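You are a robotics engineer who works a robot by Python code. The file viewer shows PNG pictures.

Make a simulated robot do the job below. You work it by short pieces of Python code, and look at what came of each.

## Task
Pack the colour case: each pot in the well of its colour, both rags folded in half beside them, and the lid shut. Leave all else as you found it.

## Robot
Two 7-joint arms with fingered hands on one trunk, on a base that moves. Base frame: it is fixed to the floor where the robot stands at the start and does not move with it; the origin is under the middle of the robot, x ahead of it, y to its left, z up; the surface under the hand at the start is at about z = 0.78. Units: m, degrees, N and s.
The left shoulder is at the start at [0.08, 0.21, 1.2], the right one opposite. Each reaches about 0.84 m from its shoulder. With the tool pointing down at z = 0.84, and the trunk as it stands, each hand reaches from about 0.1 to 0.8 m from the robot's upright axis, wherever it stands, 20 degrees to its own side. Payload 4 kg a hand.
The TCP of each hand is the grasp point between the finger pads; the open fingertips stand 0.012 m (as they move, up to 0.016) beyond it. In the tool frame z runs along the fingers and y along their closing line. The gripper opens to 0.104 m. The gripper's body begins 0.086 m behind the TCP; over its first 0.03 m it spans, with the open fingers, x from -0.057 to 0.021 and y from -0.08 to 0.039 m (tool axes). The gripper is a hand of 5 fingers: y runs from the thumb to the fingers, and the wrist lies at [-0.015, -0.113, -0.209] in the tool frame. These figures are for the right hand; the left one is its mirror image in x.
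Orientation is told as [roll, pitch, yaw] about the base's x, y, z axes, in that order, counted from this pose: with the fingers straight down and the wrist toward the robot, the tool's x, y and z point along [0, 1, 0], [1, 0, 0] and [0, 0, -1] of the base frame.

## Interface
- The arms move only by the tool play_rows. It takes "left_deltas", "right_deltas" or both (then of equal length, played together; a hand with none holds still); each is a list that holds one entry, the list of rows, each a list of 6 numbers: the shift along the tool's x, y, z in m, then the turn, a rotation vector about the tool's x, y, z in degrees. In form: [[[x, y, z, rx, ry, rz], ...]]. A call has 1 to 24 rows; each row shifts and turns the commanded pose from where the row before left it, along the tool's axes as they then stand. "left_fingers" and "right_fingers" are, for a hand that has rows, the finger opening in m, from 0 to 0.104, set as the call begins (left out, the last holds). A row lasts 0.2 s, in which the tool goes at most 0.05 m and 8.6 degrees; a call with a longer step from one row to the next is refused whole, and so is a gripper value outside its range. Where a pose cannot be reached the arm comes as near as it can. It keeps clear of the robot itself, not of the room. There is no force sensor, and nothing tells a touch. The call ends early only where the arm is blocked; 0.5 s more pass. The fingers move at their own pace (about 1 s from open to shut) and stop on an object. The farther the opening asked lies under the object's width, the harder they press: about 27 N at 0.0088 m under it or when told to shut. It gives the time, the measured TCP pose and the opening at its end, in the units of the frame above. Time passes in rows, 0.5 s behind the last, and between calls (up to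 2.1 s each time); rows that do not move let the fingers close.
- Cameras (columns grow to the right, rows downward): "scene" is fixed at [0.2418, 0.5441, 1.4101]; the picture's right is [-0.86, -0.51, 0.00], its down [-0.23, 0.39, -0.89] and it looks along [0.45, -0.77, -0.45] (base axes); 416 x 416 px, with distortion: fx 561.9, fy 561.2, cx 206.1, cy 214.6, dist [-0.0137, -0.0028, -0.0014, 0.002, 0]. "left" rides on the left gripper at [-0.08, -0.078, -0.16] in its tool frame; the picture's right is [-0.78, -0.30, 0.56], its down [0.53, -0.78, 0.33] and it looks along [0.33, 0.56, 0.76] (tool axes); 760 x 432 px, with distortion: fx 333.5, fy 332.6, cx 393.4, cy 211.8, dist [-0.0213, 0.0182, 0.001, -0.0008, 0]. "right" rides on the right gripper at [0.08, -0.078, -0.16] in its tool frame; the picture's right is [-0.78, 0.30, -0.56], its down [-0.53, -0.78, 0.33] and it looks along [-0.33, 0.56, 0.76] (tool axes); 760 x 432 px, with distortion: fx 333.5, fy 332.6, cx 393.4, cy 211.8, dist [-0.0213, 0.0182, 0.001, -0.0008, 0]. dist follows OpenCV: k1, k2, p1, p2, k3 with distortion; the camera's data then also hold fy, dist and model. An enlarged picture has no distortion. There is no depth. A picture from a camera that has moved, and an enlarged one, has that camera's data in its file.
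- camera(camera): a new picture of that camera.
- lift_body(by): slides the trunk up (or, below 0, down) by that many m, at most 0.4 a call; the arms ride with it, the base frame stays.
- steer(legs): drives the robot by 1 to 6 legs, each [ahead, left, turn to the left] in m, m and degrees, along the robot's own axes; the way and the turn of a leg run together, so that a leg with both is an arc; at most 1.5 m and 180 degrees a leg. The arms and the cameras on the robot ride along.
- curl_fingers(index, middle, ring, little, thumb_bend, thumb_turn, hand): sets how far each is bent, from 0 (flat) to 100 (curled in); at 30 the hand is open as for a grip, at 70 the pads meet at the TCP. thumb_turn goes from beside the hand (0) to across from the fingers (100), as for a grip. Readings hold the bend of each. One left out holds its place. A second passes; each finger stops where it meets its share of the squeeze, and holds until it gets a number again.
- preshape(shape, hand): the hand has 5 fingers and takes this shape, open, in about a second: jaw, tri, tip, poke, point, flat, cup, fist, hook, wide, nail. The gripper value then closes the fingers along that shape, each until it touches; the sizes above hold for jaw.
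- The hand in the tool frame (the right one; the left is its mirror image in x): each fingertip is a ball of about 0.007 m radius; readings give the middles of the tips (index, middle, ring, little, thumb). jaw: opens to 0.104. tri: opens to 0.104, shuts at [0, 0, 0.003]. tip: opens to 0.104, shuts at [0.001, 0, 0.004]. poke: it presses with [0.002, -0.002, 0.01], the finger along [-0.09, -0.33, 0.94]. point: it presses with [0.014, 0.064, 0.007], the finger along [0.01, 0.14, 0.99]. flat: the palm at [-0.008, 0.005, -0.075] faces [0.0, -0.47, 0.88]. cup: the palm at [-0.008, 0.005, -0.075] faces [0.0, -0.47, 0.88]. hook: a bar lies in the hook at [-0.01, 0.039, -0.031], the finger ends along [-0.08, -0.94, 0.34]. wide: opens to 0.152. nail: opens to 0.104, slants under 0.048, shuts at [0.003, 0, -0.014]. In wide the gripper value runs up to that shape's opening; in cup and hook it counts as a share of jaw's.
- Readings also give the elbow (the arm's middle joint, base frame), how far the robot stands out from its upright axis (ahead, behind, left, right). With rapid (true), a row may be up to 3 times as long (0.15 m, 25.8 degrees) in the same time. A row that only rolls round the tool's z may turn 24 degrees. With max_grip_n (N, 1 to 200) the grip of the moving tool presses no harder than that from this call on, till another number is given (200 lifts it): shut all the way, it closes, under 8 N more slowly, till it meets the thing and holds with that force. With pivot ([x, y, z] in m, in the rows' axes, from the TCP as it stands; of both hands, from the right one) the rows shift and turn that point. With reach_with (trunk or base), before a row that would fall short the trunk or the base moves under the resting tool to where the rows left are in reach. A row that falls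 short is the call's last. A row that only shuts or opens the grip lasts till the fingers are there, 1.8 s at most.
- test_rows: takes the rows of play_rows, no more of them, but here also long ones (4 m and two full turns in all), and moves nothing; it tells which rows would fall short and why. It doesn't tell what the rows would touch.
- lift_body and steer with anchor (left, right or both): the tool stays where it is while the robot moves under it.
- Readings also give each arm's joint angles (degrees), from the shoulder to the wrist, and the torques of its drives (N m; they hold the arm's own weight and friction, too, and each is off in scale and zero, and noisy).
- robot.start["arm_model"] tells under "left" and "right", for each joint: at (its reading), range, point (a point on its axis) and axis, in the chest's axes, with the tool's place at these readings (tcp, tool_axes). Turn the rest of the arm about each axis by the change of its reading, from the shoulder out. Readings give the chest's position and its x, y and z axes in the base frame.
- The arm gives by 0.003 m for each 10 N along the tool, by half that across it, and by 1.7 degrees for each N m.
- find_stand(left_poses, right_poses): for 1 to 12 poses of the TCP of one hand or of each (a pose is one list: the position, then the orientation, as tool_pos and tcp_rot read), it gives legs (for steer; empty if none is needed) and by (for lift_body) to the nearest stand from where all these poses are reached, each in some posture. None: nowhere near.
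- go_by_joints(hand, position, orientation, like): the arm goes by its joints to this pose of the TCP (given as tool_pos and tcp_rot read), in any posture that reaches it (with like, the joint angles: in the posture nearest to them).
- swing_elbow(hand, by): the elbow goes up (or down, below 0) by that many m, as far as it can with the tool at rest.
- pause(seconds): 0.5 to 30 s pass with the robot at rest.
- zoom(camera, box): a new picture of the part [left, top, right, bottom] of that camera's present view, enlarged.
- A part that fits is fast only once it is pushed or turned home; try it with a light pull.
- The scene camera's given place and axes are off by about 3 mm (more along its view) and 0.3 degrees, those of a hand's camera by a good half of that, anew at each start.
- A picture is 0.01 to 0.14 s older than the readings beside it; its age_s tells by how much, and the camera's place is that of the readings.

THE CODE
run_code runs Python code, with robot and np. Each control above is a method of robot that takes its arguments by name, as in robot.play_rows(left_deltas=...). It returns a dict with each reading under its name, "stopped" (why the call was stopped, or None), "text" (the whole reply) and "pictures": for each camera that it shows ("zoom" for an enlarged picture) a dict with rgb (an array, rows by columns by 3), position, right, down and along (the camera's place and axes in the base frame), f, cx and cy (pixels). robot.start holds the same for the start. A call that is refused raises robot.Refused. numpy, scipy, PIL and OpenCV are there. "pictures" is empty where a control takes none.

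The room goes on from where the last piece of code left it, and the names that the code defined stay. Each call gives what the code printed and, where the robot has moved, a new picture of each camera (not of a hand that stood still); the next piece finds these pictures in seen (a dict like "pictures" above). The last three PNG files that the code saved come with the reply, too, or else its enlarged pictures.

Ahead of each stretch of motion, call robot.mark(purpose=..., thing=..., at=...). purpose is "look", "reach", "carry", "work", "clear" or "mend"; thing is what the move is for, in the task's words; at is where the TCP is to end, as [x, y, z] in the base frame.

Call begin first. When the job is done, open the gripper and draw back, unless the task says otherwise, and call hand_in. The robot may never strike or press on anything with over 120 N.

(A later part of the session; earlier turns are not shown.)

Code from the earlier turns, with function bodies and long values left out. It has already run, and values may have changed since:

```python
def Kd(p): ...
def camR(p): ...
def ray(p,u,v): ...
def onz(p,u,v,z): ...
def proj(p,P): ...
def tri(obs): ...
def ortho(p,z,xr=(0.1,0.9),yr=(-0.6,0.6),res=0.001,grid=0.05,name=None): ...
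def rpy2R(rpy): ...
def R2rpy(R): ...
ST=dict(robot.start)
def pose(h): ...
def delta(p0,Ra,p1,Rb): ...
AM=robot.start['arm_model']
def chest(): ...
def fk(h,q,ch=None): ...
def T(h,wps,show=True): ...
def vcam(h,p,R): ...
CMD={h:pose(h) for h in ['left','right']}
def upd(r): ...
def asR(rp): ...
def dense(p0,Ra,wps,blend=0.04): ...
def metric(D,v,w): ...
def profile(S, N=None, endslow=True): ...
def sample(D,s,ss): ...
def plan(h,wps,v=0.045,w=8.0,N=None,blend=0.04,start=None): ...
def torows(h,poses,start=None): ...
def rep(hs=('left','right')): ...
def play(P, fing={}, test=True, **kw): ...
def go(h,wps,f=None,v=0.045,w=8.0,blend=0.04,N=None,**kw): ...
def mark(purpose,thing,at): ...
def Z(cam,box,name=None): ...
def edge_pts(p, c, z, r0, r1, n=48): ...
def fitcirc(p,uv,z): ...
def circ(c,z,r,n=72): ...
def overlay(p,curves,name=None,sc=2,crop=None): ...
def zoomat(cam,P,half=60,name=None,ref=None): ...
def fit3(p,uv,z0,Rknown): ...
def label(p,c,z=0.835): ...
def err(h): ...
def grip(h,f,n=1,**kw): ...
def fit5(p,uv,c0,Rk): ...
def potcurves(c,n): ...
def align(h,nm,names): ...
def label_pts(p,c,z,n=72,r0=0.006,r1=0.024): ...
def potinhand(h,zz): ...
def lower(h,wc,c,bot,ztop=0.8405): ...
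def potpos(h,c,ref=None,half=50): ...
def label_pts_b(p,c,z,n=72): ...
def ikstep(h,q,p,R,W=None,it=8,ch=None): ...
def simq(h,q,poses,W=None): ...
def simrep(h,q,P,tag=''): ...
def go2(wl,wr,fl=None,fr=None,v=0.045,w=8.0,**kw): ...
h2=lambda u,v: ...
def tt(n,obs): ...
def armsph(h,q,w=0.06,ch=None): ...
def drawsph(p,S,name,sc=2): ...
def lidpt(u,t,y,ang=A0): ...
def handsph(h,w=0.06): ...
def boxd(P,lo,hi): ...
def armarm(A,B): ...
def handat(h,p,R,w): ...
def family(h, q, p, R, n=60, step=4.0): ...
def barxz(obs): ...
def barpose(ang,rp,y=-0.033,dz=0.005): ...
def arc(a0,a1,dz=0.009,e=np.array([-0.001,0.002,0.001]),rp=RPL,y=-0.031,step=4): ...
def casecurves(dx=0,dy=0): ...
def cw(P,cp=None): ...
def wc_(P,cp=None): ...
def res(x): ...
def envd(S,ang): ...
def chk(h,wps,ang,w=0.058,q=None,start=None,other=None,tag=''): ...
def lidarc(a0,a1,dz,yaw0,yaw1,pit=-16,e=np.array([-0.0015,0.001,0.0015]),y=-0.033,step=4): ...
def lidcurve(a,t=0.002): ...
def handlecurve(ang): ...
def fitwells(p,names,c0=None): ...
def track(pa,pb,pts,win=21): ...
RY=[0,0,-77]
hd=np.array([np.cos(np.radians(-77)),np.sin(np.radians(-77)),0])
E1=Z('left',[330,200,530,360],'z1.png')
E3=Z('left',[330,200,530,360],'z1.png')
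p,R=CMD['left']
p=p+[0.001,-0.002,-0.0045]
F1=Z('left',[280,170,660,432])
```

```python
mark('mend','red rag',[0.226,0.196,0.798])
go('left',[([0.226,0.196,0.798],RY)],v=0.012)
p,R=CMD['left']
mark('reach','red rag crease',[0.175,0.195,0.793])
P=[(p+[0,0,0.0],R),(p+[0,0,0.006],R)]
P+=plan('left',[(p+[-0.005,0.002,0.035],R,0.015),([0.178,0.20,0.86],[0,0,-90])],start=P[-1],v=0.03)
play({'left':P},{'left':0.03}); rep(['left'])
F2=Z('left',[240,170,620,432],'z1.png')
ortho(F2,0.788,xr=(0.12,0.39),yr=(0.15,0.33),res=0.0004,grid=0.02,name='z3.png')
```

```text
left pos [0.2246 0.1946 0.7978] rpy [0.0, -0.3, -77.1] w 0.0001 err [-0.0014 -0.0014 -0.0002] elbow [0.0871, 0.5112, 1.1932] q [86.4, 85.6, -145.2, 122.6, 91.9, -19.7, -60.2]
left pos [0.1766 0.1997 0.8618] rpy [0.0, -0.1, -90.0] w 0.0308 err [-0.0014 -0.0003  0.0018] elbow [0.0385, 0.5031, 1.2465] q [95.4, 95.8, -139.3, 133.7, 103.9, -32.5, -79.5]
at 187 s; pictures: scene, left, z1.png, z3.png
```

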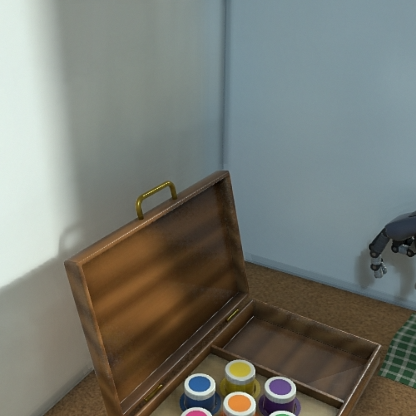

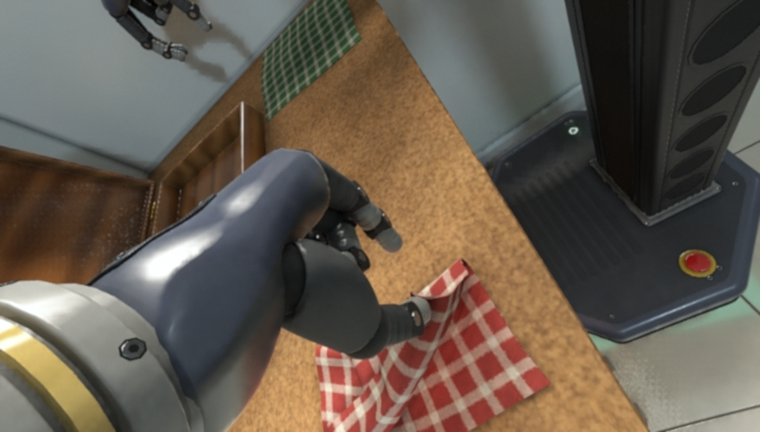

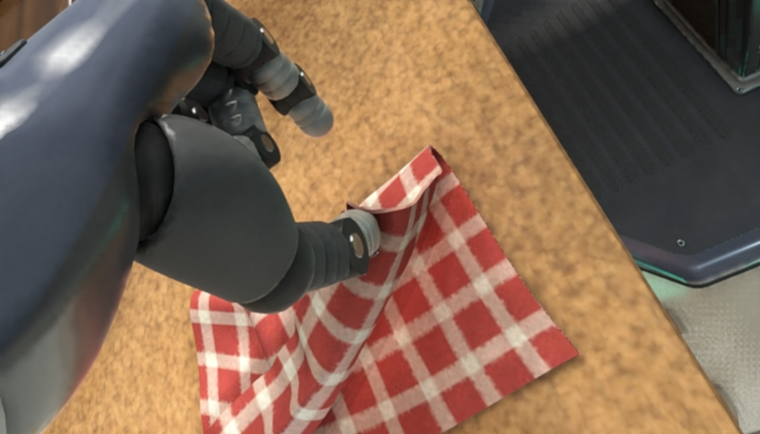

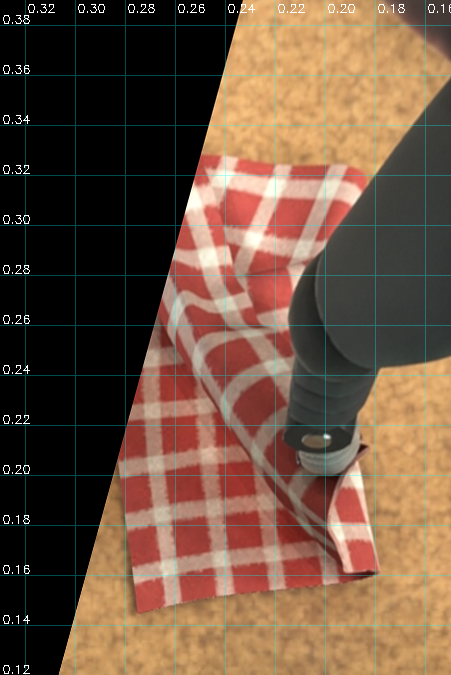

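```python
import inspect
ps={c:robot.camera(camera=c)['pictures'][c] for c in ['scene','left','right']}
from PIL import Image
for c in ps: Image.fromarray(ps[c]['rgb']).save(f'/tmp/v_{c}.png')
```

```text
at 187 s; pictures: v_scene.png, v_left.png, v_right.png
```

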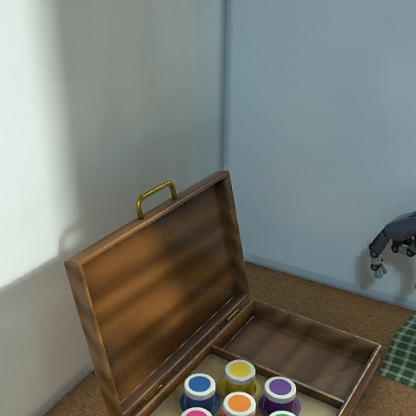

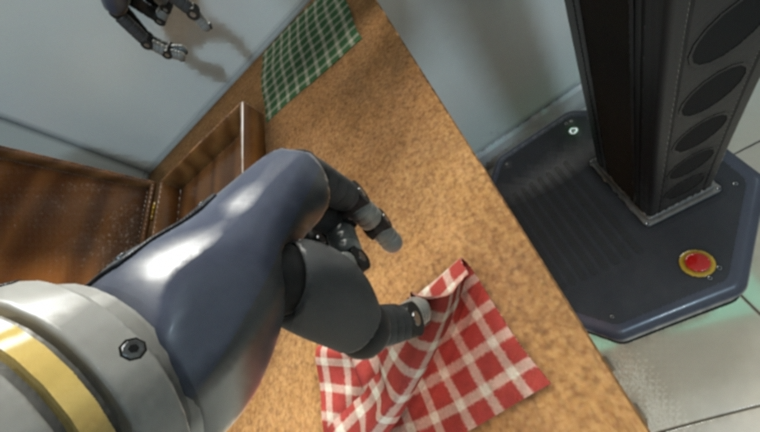

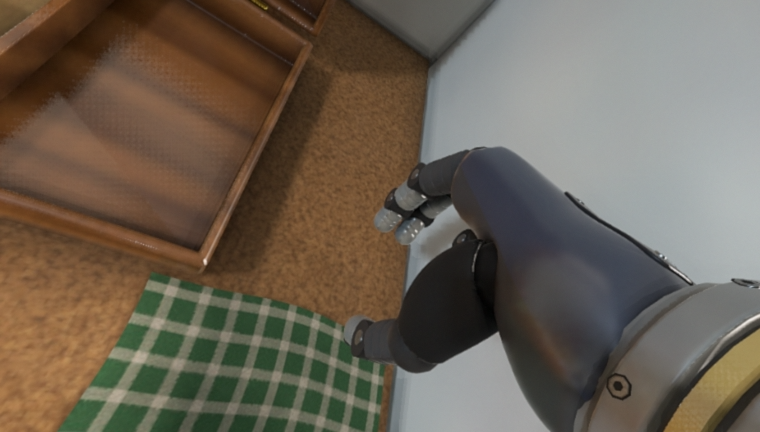

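```python
z=Z('left',[290,220,600,432],'/tmp/z1.png')
ortho(ps['left'],0.788,xr=(0.11,0.36),yr=(0.12,0.34),res=0.0003,grid=0.02,name='/tmp/o1.png')
rep(); print(ST.keys())
```

```text
left pos [0.1766 0.1997 0.8618] rpy [0.0, -0.1, -90.0] w 0.0308 err [-0.0014 -0.0003  0.0018] elbow [0.0385, 0.5031, 1.2465] q [95.4, 95.8, -139.3, 133.7, 103.9, -32.5, -79.5]
right pos [ 0.3599 -0.2946  0.9003] rpy [0.0, 0.2, -12.0] w 0.0519 err [-0.0001  0.0004  0.0003] elbow [0.0479, -0.1927, 0.9029] q [38.5, -2.9, -13.6, 132.6, 7.3, -93.7, -10.4]
dict_keys(['stopped', 'text', 'time', 'left_tool_pos', 'left_tcp_rot', 'left_width', 'left_shape', 'left_bend', 'left_fingertips', 'left_joint angles', 'left_joint torques', 'left_elbow', 'right_tool_pos', 'right_tcp_rot', 'right_width', 'right_shape', 'right_bend', 'right_fingertips', 'right_joint angles', 'right_joint torques', 'right_elbow', 'trunk travel left (down, up)', 'robot x, y, heading', 'stands out', 'chest position', 'chest axes', 'pictures', 'arm_model', "left joints allow a turn about the tool's z of", "right joints allow a turn about the tool's z of"])
at 187 s; pictures: z1.png, o1.png
```

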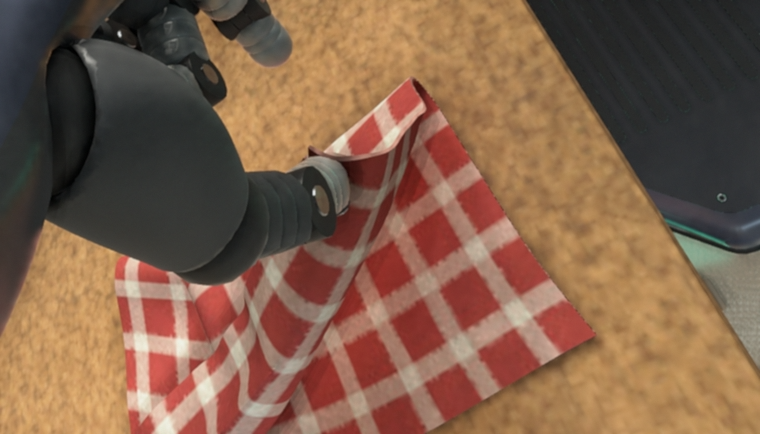

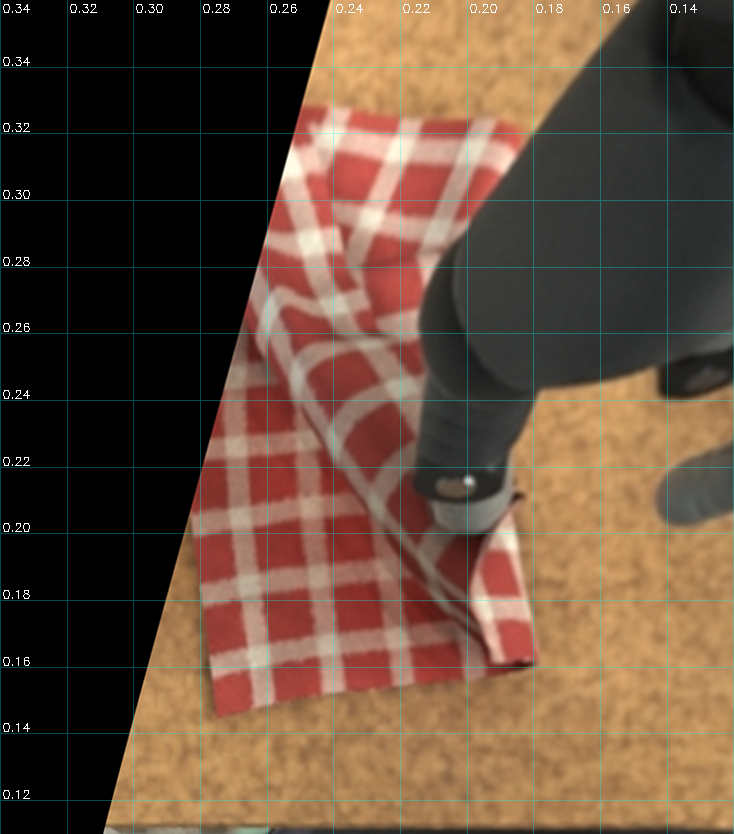

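```python
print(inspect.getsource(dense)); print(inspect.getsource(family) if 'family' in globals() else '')
for yawR in (75,90,100):
    wr=[((0.31,-0.08,0.92),(0,0,40)),((0.31,0.17,0.87),(0,0,yawR))]
    qR,eR=chk('right',wr,102,w=0.03,tag=f'R{yawR} in')
    T('right',wr)
    qR,eR=chk('right',[((0.31,0.19,0.792),(0,0,yawR))],102,w=0.03,q=qR,start=eR,tag='  down')
```

```text
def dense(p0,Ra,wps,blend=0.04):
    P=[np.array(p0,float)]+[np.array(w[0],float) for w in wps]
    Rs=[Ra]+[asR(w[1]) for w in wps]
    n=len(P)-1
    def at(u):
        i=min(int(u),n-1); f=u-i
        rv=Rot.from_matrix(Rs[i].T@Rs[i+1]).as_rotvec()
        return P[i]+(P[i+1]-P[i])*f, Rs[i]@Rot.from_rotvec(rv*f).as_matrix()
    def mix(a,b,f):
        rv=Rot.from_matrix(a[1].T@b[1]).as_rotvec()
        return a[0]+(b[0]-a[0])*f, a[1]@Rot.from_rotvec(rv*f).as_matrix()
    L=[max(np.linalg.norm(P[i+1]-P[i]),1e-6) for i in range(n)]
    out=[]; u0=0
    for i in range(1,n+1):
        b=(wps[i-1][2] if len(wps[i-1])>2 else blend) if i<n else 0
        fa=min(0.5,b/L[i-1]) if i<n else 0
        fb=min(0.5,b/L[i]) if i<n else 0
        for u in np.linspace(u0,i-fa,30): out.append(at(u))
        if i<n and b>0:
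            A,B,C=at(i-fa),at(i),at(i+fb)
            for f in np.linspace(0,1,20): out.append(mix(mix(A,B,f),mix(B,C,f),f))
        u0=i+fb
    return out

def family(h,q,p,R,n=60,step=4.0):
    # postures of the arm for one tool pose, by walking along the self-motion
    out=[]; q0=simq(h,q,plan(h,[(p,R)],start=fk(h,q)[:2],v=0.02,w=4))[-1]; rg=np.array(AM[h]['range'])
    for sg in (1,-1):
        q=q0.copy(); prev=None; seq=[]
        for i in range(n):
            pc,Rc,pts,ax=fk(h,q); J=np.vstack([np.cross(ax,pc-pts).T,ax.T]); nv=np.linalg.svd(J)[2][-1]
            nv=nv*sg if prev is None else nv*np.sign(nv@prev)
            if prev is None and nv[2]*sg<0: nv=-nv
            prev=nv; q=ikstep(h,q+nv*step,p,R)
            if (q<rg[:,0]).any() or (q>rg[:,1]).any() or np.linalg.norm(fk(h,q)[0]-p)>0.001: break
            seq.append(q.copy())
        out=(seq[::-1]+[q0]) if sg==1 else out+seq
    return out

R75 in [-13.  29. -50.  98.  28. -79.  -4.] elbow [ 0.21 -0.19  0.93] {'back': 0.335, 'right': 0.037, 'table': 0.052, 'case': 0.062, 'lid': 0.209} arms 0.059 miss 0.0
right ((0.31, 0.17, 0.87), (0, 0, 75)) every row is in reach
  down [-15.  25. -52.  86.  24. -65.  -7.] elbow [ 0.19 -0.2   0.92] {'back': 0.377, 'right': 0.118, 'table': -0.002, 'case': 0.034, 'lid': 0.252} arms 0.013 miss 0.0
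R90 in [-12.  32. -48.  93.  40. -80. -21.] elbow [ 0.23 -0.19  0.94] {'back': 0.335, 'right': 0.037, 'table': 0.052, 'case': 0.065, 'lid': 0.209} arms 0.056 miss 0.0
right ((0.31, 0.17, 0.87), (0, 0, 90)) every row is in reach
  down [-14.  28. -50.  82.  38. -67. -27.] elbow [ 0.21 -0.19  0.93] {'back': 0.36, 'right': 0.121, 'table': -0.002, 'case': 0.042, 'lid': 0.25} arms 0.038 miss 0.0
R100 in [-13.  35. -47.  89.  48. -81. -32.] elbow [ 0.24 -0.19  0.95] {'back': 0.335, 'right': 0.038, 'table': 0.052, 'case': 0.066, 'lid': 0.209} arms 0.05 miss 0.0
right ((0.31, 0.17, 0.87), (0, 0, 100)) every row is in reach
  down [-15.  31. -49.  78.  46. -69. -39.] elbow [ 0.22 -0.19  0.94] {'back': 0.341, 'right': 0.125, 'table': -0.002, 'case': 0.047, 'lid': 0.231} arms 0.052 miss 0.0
at 187 s; pictures: scene
```

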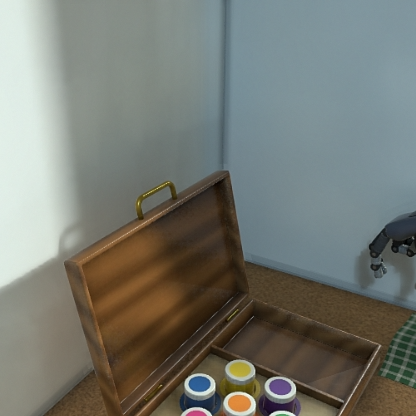

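```python
def chk2(wl,wr,ql=None,qr=None,sl=None,sr=None,w=0.0,ang=102,tag='',verbose=False):
    ql=ST['left_joint angles'] if ql is None else ql; qr=ST['right_joint angles'] if qr is None else qr
    Pl,Pr=plan('left',wl,v=0.02,w=4,start=sl),plan('right',wr,v=0.02,w=4,start=sr); N=max(len(Pl),len(Pr))
    Pl,Pr=plan('left',wl,0.02,4,N,start=sl),plan('right',wr,0.02,4,N,start=sr)
    Ql,Qr=simq('left',ql,Pl),simq('right',qr,Pr)
    SL=[armsph('left',x,w) for x in Ql]; SR=[armsph('right',x,w) for x in Qr]
    o={}
    for h,SS in (('L',SL),('R',SR)):
        E=[envd(S,ang) for S in SS]; o[h]={k:min(x[k] for x in E) for k in E[0]}
    aa=[armarm(a,b) for a,b in zip(SL,SR)]
    miss=[max(np.linalg.norm(fk(h,x)[0]-p[0]) for x,p in zip(Q,P)).round(3) for h,Q,P in (('left',Ql,Pl),('right',Qr,Pr))]
    print(tag,'qL',Ql[-1].round(0),'qR',Qr[-1].round(0),'elb',fk('left',Ql[-1])[2][3].round(2),fk('right',Qr[-1])[2][3].round(2),'\n   ',o,'arms',min(aa),'miss',miss)
    return Ql[-1],Qr[-1],Pl[-1],Pr[-1]
print(np.array(AM['left']['range']).T)
for yR in (90,100):
    S=chk2([((0.172,0.18,0.83),(0,0,-90))],[((0.31,-0.08,0.92),(0,0,40)),((0.31,0.17,0.87),(0,0,yR))],w=0.03,tag='in')
    S=chk2([((0.172,0.194,0.793),(0,0,-90))],[((0.312,0.195,0.793),(0,0,yR))],*S,w=0.02,tag='down')
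    S=chk2([((0.19,0.2,0.87),(0,0,-90)),((0.25,0.15,0.97),(0,0,-90))],[((0.345,0.2,0.87),(0,0,yR)),((0.41,0.15,0.97),(0,0,yR))],*S,tag='lift')
    S=chk2([((0.39,0.0,0.97),(0,-15,-93))],[((0.555,-0.009,0.97),(-15,0,yR-3))],*S,tag='carry')
    S=chk2([((0.395,-0.075,0.892),(0,-20,-93)),((0.395,-0.165,0.81),(0,-20,-93))],[((0.56,-0.084,0.892),(-18,0,yR-3)),((0.558,-0.174,0.81),(-18,0,yR-3))],*S,tag='lay')
```

```text
[[-107.  -66. -147.    2. -164. -115. -172.]
 [ 107.  124.  147.  147.  164.  115.  172.]]
in qL [  88.   90. -147.  131.   90.  -25.  -67.] qR [-12.  32. -48.  93.  40. -80. -21.] elb [0.08 0.51 1.21] [ 0.23 -0.19  0.94] 
    {'L': {'back': 0.503, 'right': 0.508, 'table': 0.036, 'case': 0.157, 'lid': 0.39}, 'R': {'back': 0.335, 'right': 0.037, 'table': 0.052, 'case': 0.065, 'lid': 0.209}} arms 0.059 miss [np.float64(0.0), np.float64(0.0)]
down qL [  95.   81. -147.  124.   89.  -31.  -76.] qR [-15.  29. -50.  81.  38. -66. -26.] elb [0.04 0.51 1.17] [ 0.21 -0.19  0.93] 
    {'L': {'back': 0.506, 'right': 0.512, 'table': -0.001, 'case': 0.151, 'lid': 0.387}, 'R': {'back': 0.359, 'right': 0.121, 'table': -0.001, 'case': 0.045, 'lid': 0.248}} arms 0.058 miss [np.float64(0.0), np.float64(0.0)]
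lift qL [  81.  103. -102.  134.  121.  -46.  -54.] qR [-11.  53. -39.  82.  55. -89. -27.] elb [0.11 0.5  1.27] [ 0.31 -0.18  1.01] 
    {'L': {'back': 0.425, 'right': 0.484, 'table': 0.007, 'case': 0.15, 'lid': 0.34}, 'R': {'back': 0.261, 'right': 0.128, 'table': 0.007, 'case': 0.047, 'lid': 0.188}} arms 0.063 miss [np.float64(0.0), np.float64(0.0)]
carry qL [  43.   87. -100.  103.  125.  -41.  -54.] qR [ 10.  53. -35.  78.  55. -87. -55.] elb [0.28 0.43 1.19] [ 0.3  -0.26  1.01] 
    {'L': {'back': 0.276, 'right': 0.346, 'table': 0.174, 'case': 0.132, 'lid': 0.197}, 'R': {'back': 0.152, 'right': 0.048, 'table': 0.148, 'case': 0.116, 'lid': 0.05}} arms 0.061 miss [np.float64(0.0), np.float64(0.0)]
lay qL [  12.   61. -104.   73.  119.  -25.  -64.] qR [ 31.  35. -35.  70.  56. -80. -91.] elb [0.33 0.28 1.06] [ 0.21 -0.3   0.95] 
    {'L': {'back': 0.272, 'right': 0.185, 'table': 0.014, 'case': -0.028, 'lid': 0.151}, 'R': {'back': 0.15, 'right': 0.005, 'table': 0.013, 'case': -0.029, 'lid': 0.008}} arms 0.055 miss [np.float64(0.0), np.float64(0.0)]
in qL [  88.   90. -147.  131.   90.  -25.  -67.] qR [-13.  35. -47.  89.  48. -81. -32.] elb [0.08 0.51 1.21] [ 0.24 -0.19  0.95] 
    {'L': {'back': 0.503, 'right': 0.508, 'table': 0.036, 'case': 0.157, 'lid': 0.39}, 'R': {'back': 0.335, 'right': 0.038, 'table': 0.052, 'case': 0.066, 'lid': 0.209}} arms 0.054 miss [np.float64(0.0), np.float64(0.0)]
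down qL [  95.   81. -147.  124.   89.  -31.  -76.] qR [-16.  32. -49.  77.  46. -69. -39.] elb [0.04 0.51 1.17] [ 0.22 -0.18  0.94] 
    {'L': {'back': 0.506, 'right': 0.512, 'table': -0.001, 'case': 0.151, 'lid': 0.387}, 'R': {'back': 0.34, 'right': 0.125, 'table': -0.001, 'case': 0.048, 'lid': 0.23}} arms 0.054 miss [np.float64(0.0), np.float64(0.0)]
lift qL [  81.  102. -102.  134.  121.  -46.  -54.] qR [-12.  55. -38.  77.  61. -91. -37.] elb [0.11 0.5  1.27] [ 0.31 -0.17  1.02] 
    {'L': {'back': 0.425, 'right': 0.484, 'table': 0.007, 'case': 0.15, 'lid': 0.34}, 'R': {'back': 0.242, 'right': 0.131, 'table': 0.007, 'case': 0.05, 'lid': 0.179}} arms 0.061 miss [np.float64(0.0), np.float64(0.0)]
carry qL [  43.   87. -100.  103.  125.  -41.  -54.] qR [  9.  55. -34.  73.  61. -90. -66.] elb [0.28 0.43 1.19] [ 0.31 -0.26  1.02] 
    {'L': {'back': 0.276, 'right': 0.346, 'table': 0.174, 'case': 0.132, 'lid': 0.197}, 'R': {'back': 0.156, 'right': 0.05, 'table': 0.157, 'case': 0.122, 'lid': 0.053}} arms 0.06 miss [np.float64(0.0), np.float64(0.0)]
lay qL [  12.   61. -104.   73.  119.  -25.  -64.] qR [  30.   39.  -35.   64.   60.  -85. -101.] elb [0.33 0.28 1.06] [ 0.23 -0.31  0.96] 
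    {'L': {'back': 0.272, 'right': 0.185, 'table': 0.014, 'case': -0.028, 'lid': 0.151}, 'R': {'back': 0.155, 'right': 0.001, 'table': 0.013, 'case': -0.029, 'lid': 0.011}} arms 0.054 miss [np.float64(0.0), np.float64(0.0)]
at 187 s; pictures: none, as the robot has not moved
```

```python
mark('reach','red rag',(0.31,0.17,0.87))
upd(robot.preshape(shape='tip',hand='right'))
r=go('right',[((0.31,-0.08,0.92),(0,0,40)),((0.31,0.17,0.87),(0,0,90))],f=0.028,max_grip_n=6)
pr=robot.camera(camera='right')['pictures']['right']
ortho(pr,0.788,xr=(0.11,0.36),yr=(0.12,0.34),res=0.0003,grid=0.02,name='/tmp/o1.png')
zoomat('right',np.array([0.26,0.23,0.79]),110,'/tmp/z1.png')
```

```text
right pos [0.3106 0.17   0.8701] rpy [0.0, 0.1, 90.3] w 0.0278 err [0.0006 0.     0.0001] elbow [0.2223, -0.1895, 0.9369] q [-13.7, 31.1, -45.7, 94.0, 38.8, -80.6, -22.5]
at 191 s; pictures: scene, right, o1.png, z1.png
```

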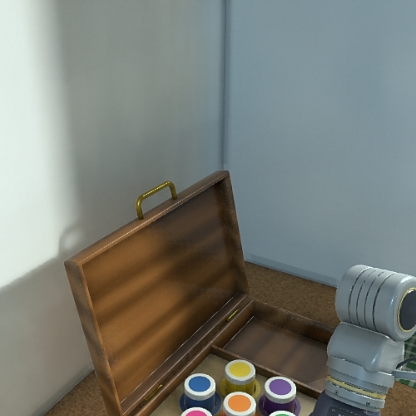

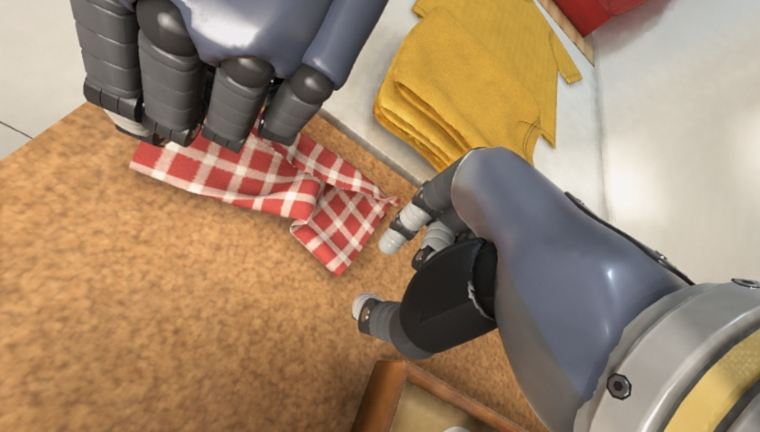

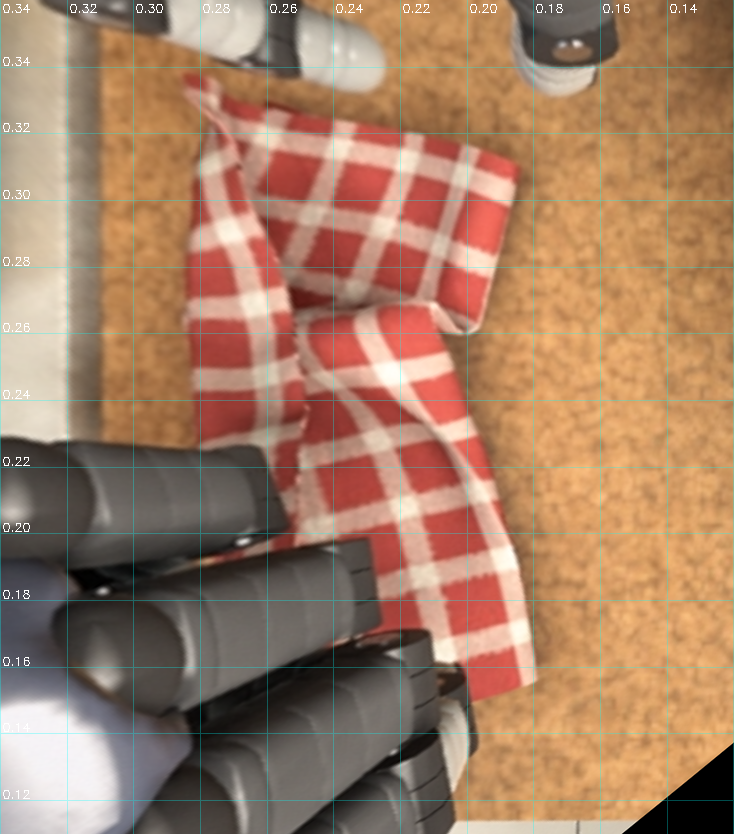

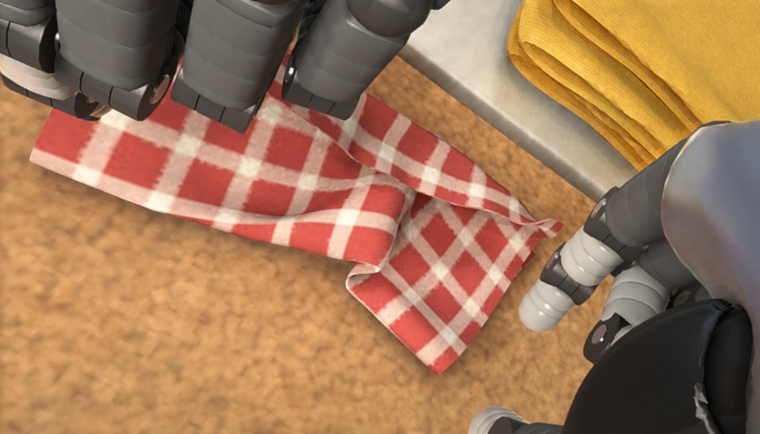

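```python
zr1=Z('right',[120,110,280,230],'/tmp/z1.png')
zr2=Z('right',[255,140,415,280],'/tmp/z2.png')
zl1=Z('left',[380,245,510,345],'/tmp/z3.png')
print(zr1['rgb'].shape,zr2['rgb'].shape,zl1['rgb'].shape)
```

```text
(434, 760, 3) (434, 760, 3) (434, 760, 3)
at 191 s; pictures: z1.png, z2.png, z3.png
```

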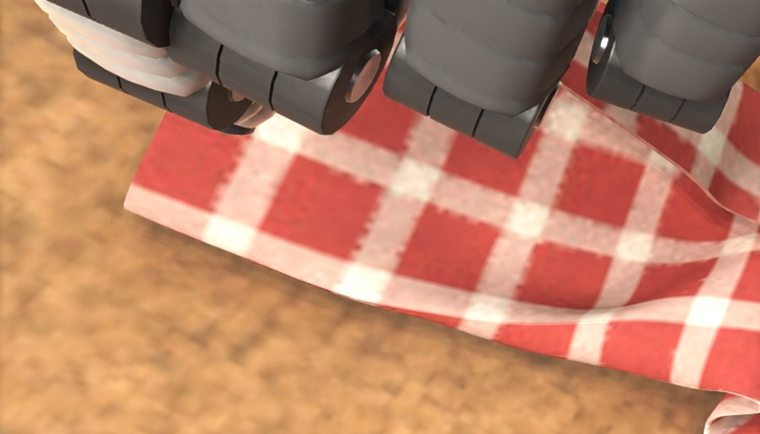

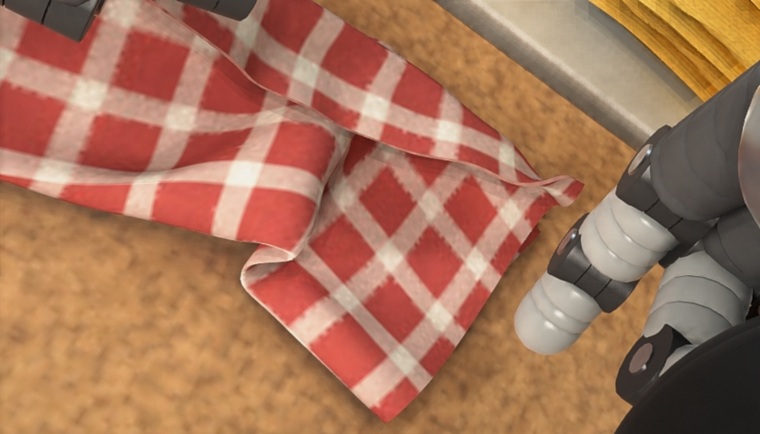

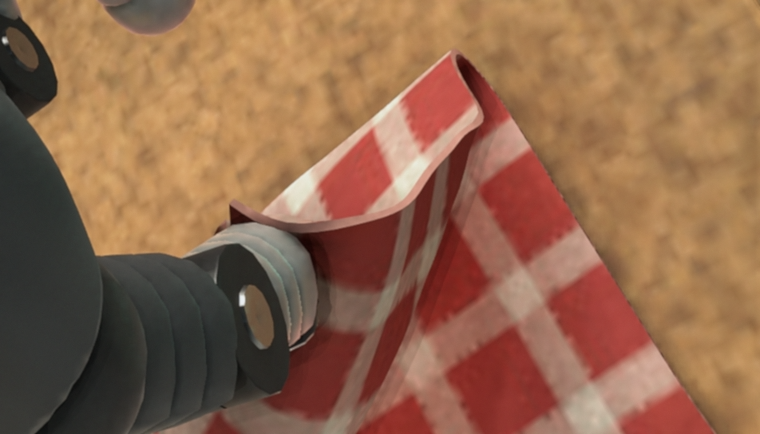

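```python
for nm,a,b in [('crease end',(127,203),(455,52)),('t1 mid',(230,235),(385,122)),('t2 mid',(365,282),(300,185)),('t1 s6',(275,140),(410,175))]:
    X,e=tri([(zr1,*a),(zl1,*b)]); print(nm,X.round(4),np.round(e,4))
o,r=ray(zl1,235,205)
for zz in (0.80,0.82,0.84,0.85,0.86): print('tip ray',(o+r*(zz-o[2])/r[2]).round(4))
print('left tips',ST['left_fingertips']); p,R=pose('left'); print([ (p+R@np.array(t)).round(4) for t in ST['left_fingertips']])
for uv in [(565,90),(660,150),(720,205)]:
    o,r=ray(zr1,*uv); print(uv,[ (o+r*(zz-o[2])/r[2]).round(3) for zz in (0.80,0.82,0.84)])
zl2=Z('left',[300,300,500,432],'/tmp/z1.png')
zl3=Z('left',[385,275,455,335],'/tmp/z2.png')
zr3=Z('right',[90,85,230,165],'/tmp/z3.png')
```

```text
crease end [0.1584 0.1799 0.7905] [0.0017 0.0017]
t1 mid [0.1742 0.1845 0.7913] [0.0028 0.0028]
t2 mid [0.1945 0.1882 0.7923] [0.0013 0.0013]
t1 s6 [0.1708 0.1993 0.8019] [0.0021 0.0021]
tip ray [0.2055 0.1892 0.8   ]
tip ray [0.1959 0.1972 0.82  ]
tip ray [0.1862 0.2053 0.84  ]
tip ray [0.1814 0.2093 0.85  ]
tip ray [0.1765 0.2133 0.86  ]
left tips [[-0.0003, 0.023, 0.0047], [0.0082, -0.0041, -0.0469], [0.0255, -0.0069, -0.0555], [0.036, -0.008, -0.0615], [0.0007, -0.0243, 0.0029]]
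[array([0.1776, 0.1773, 0.8567]), array([0.1861, 0.2045, 0.9083]), array([0.2034, 0.2073, 0.9169]), array([0.2139, 0.2085, 0.9229]), array([0.1786, 0.2246, 0.8585])]
(565, 90) [array([0.2  , 0.242, 0.8  ]), array([0.202, 0.229, 0.82 ]), array([0.205, 0.216, 0.84 ])]
(660, 150) [array([0.221, 0.243, 0.8  ]), array([0.222, 0.23 , 0.82 ]), array([0.223, 0.217, 0.84 ])]
(720, 205) [array([0.238, 0.24 , 0.8  ]), array([0.237, 0.227, 0.82 ]), array([0.237, 0.214, 0.84 ])]
at 191 s; pictures: z1.png, z2.png, z3.png
```

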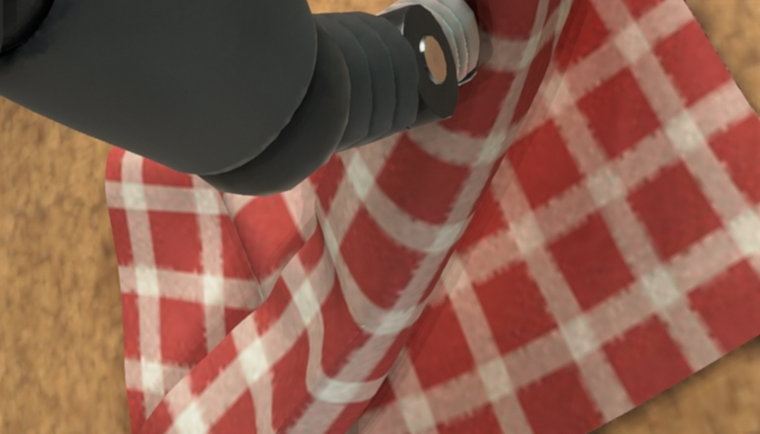

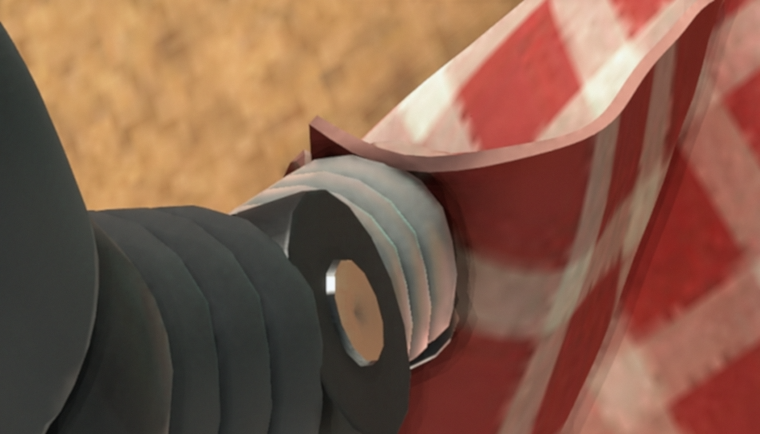

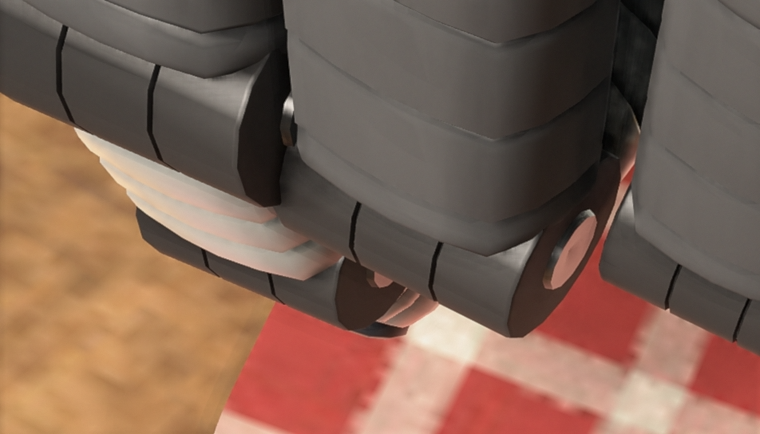

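```python
mark('mend','red rag corner',(0.180,0.212,0.852))
p0=CMD['left'][0].copy(); R0=CMD['left'][1]; print(p0)
tg=np.array([0.180,0.212,0.852])
P=[(p0+(tg-p0)*np.array([min(1,k/2),min(1,k/4),min(1,k/2)]),R0) for k in range(1,9)]
play({'left':P},{'left':0.0},max_grip_n=6); rep(['left']); print(ST['left_fingertips'],ST['left_bend'])
Z('left',[340,210,500,335],'/tmp/z1.png')
Z('right',[90,70,330,230],'/tmp/z2.png')
```

```text
[0.178 0.2   0.86 ]
left pos [0.1796 0.2115 0.8536] rpy [0.0, -0.1, -89.9] w 0.0001 err [-0.0004 -0.0005  0.0016] elbow [0.0269, 0.5046, 1.2411] q [97.5, 94.8, -138.9, 131.3, 106.1, -34.8, -84.0]
[[-0.0023, 0.0045, 0.0041], [0.0085, -0.0026, -0.05], [0.0246, -0.0067, -0.0581], [0.0363, -0.0089, -0.0651], [0.0004, -0.007, 0.0036]] [68.0, 95.0, 97.0, 98.0, 70.0, 100.0]
at 193 s; pictures: scene, left, z1.png, z2.png
```

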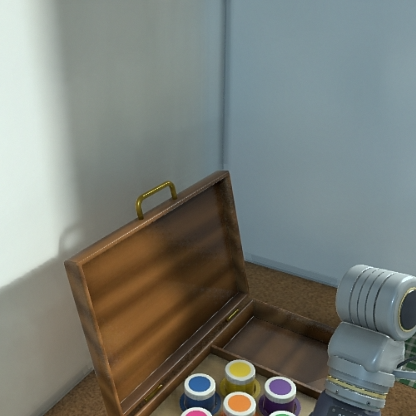

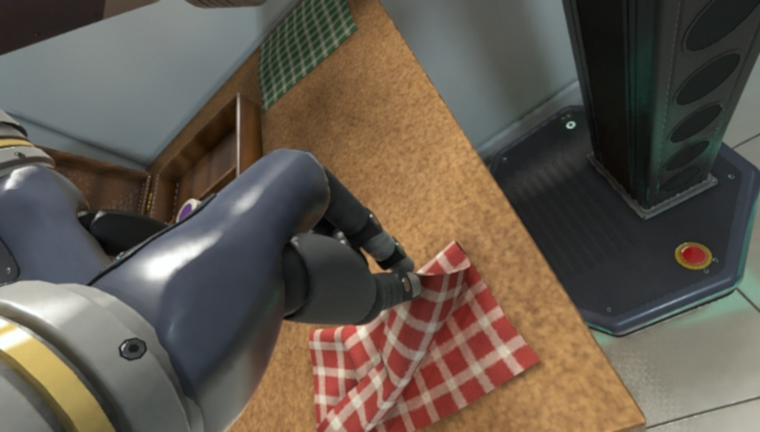

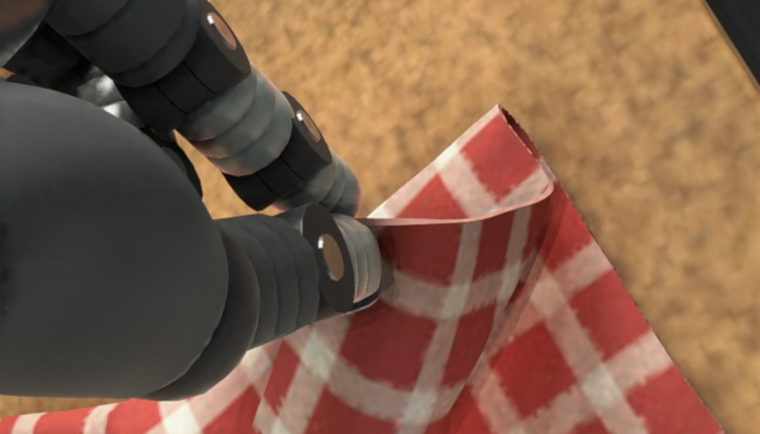

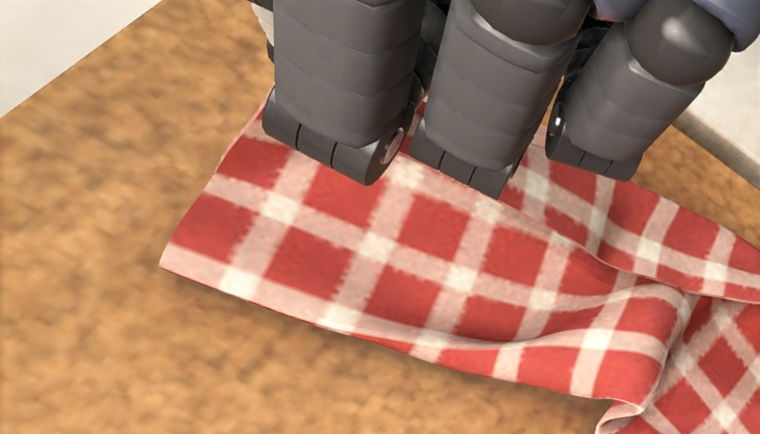

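```python
wl=[((0.164,0.248,0.838),(0,0,-92)),((0.152,0.270,0.800),(0,0,-95))]
chk('left',wl,102,w=0.0,tag='L'); t=T('left',wl)
if 'every row is in reach' in t:
    mark('work','red rag',wl[-1][0])
    go('left',wl,v=0.02)
    pr=robot.camera(camera='right')['pictures']['right']
    ortho(pr,0.788,xr=(0.11,0.36),yr=(0.12,0.34),res=0.0004,grid=0.02,name='/tmp/o1.png')
    Z('left',[300,200,540,340],'/tmp/z1.png')
    zoomat('right',np.array([0.23,0.24,0.79]),90,'/tmp/z2.png')
```

```text
L [  59.   86. -142.  119.   92.  -68. -130.] elbow [0.22 0.48 1.2 ] {'back': 0.411, 'right': 0.547, 'table': 0.006, 'case': 0.163, 'lid': 0.331} arms 0.017 miss 0.0
left ((0.152, 0.27, 0.8), (0, 0, -95)) left hand would fall short: row 2 (row 2: joint 1, 3 at its end (1 is at the shoulder); short by 0.035 m and 2.0 degrees; another posture of the arm reaches the last pose; with reach_with the robot looks for a place from which the rows are in reach)
at 193 s; pictures: scene
```

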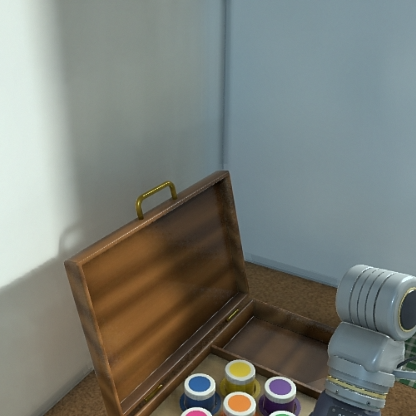

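```python
F=family('left',np.array(ST['left_joint angles']),*CMD['left'])
for q in F[::4]: print(q.round(0),fk('left',q)[2][3].round(2))
OR=armsph('right',ST['right_joint angles'],0.028)
for rp in [(0,0,-100),(0,0,-110),(0,0,-120),(0,-10,-95),(0,-15,-100),(10,0,-95),(15,0,-95),(-10,0,-95),(-15,0,-90),(10,-10,-100)]:
    mid=tuple((np.array(rp)+np.array([0,0,-90]))/2)
    wl=[((0.164,0.248,0.838),mid),((0.152,0.270,0.800),rp)]
    t=T('left',wl,show=False); print(rp,t[:130]); 
    if 'every' in t: chk('left',wl,102,w=0.0,tag='    ')
```

```text
[ 107.   84. -132.  131.   96.  -49.  -79.] [-0.02  0.49  1.18]
[ 100.   91. -136.  131.  103.  -39.  -81.] [0.01 0.5  1.22]
[  93.   97. -141.  131.  110.  -31.  -86.] [0.05 0.51 1.25]
[  87.  101. -145.  131.  120.  -24.  -93.] [0.08 0.5  1.28]
(0, 0, -100) left hand would fall short: row 2 (row 2: joint 1, 3 at its end (1 is at the shoulder); short by 0.024 m and 2.0 degrees; another 
(0, 0, -110) every row is in reach
     [  52.   86. -144.  121.   87.  -71. -132.] elbow [0.25 0.45 1.19] {'back': 0.409, 'right': 0.545, 'table': 0.006, 'case': 0.163, 'lid': 0.327} arms 0.001 miss 0.0
(0, 0, -120) every row is in reach
     [  47.   85. -145.  123.   83.  -72. -133.] elbow [0.27 0.44 1.19] {'back': 0.4, 'right': 0.532, 'table': 0.006, 'case': 0.163, 'lid': 0.325} arms 0.0 miss 0.0
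(0, -10, -95) left hand would fall short: row 1, 2 (row 1: joint 1, 3 at its end (1 is at the shoulder); short by 0.007 m and 1.0 degrees; anoth
(0, -15, -100) left hand would fall short: row 1, 2 (row 1: joint 1, 3 at its end (1 is at the shoulder); short by 0.01 m and 2.0 degrees; anothe
(10, 0, -95) left hand would fall short: row 2 (row 2: joint 1, 3 at its end (1 is at the shoulder); short by 0.033 m and 4.0 degrees; another 
(15, 0, -95) left hand would fall short: row 2 (row 2: joint 1, 3 at its end (1 is at the shoulder); short by 0.033 m and 6.0 degrees; another 
(-10, 0, -95) left hand would fall short: row 2 (row 2: joint 1, 3 at its end (1 is at the shoulder); short by 0.035 m and 4.0 degrees; another 
(-15, 0, -90) left hand would fall short: row 2 (row 2: joint 1, 3 at its end (1 is at the shoulder); short by 0.046 m and 8.0 degrees; another 
(10, -10, -100) left hand would fall short: row 1, 2 (row 1: joint 1, 3 at its end (1 is at the shoulder); short by 0.004 m and 1.0 degrees; anoth
at 193 s; pictures: scene
```

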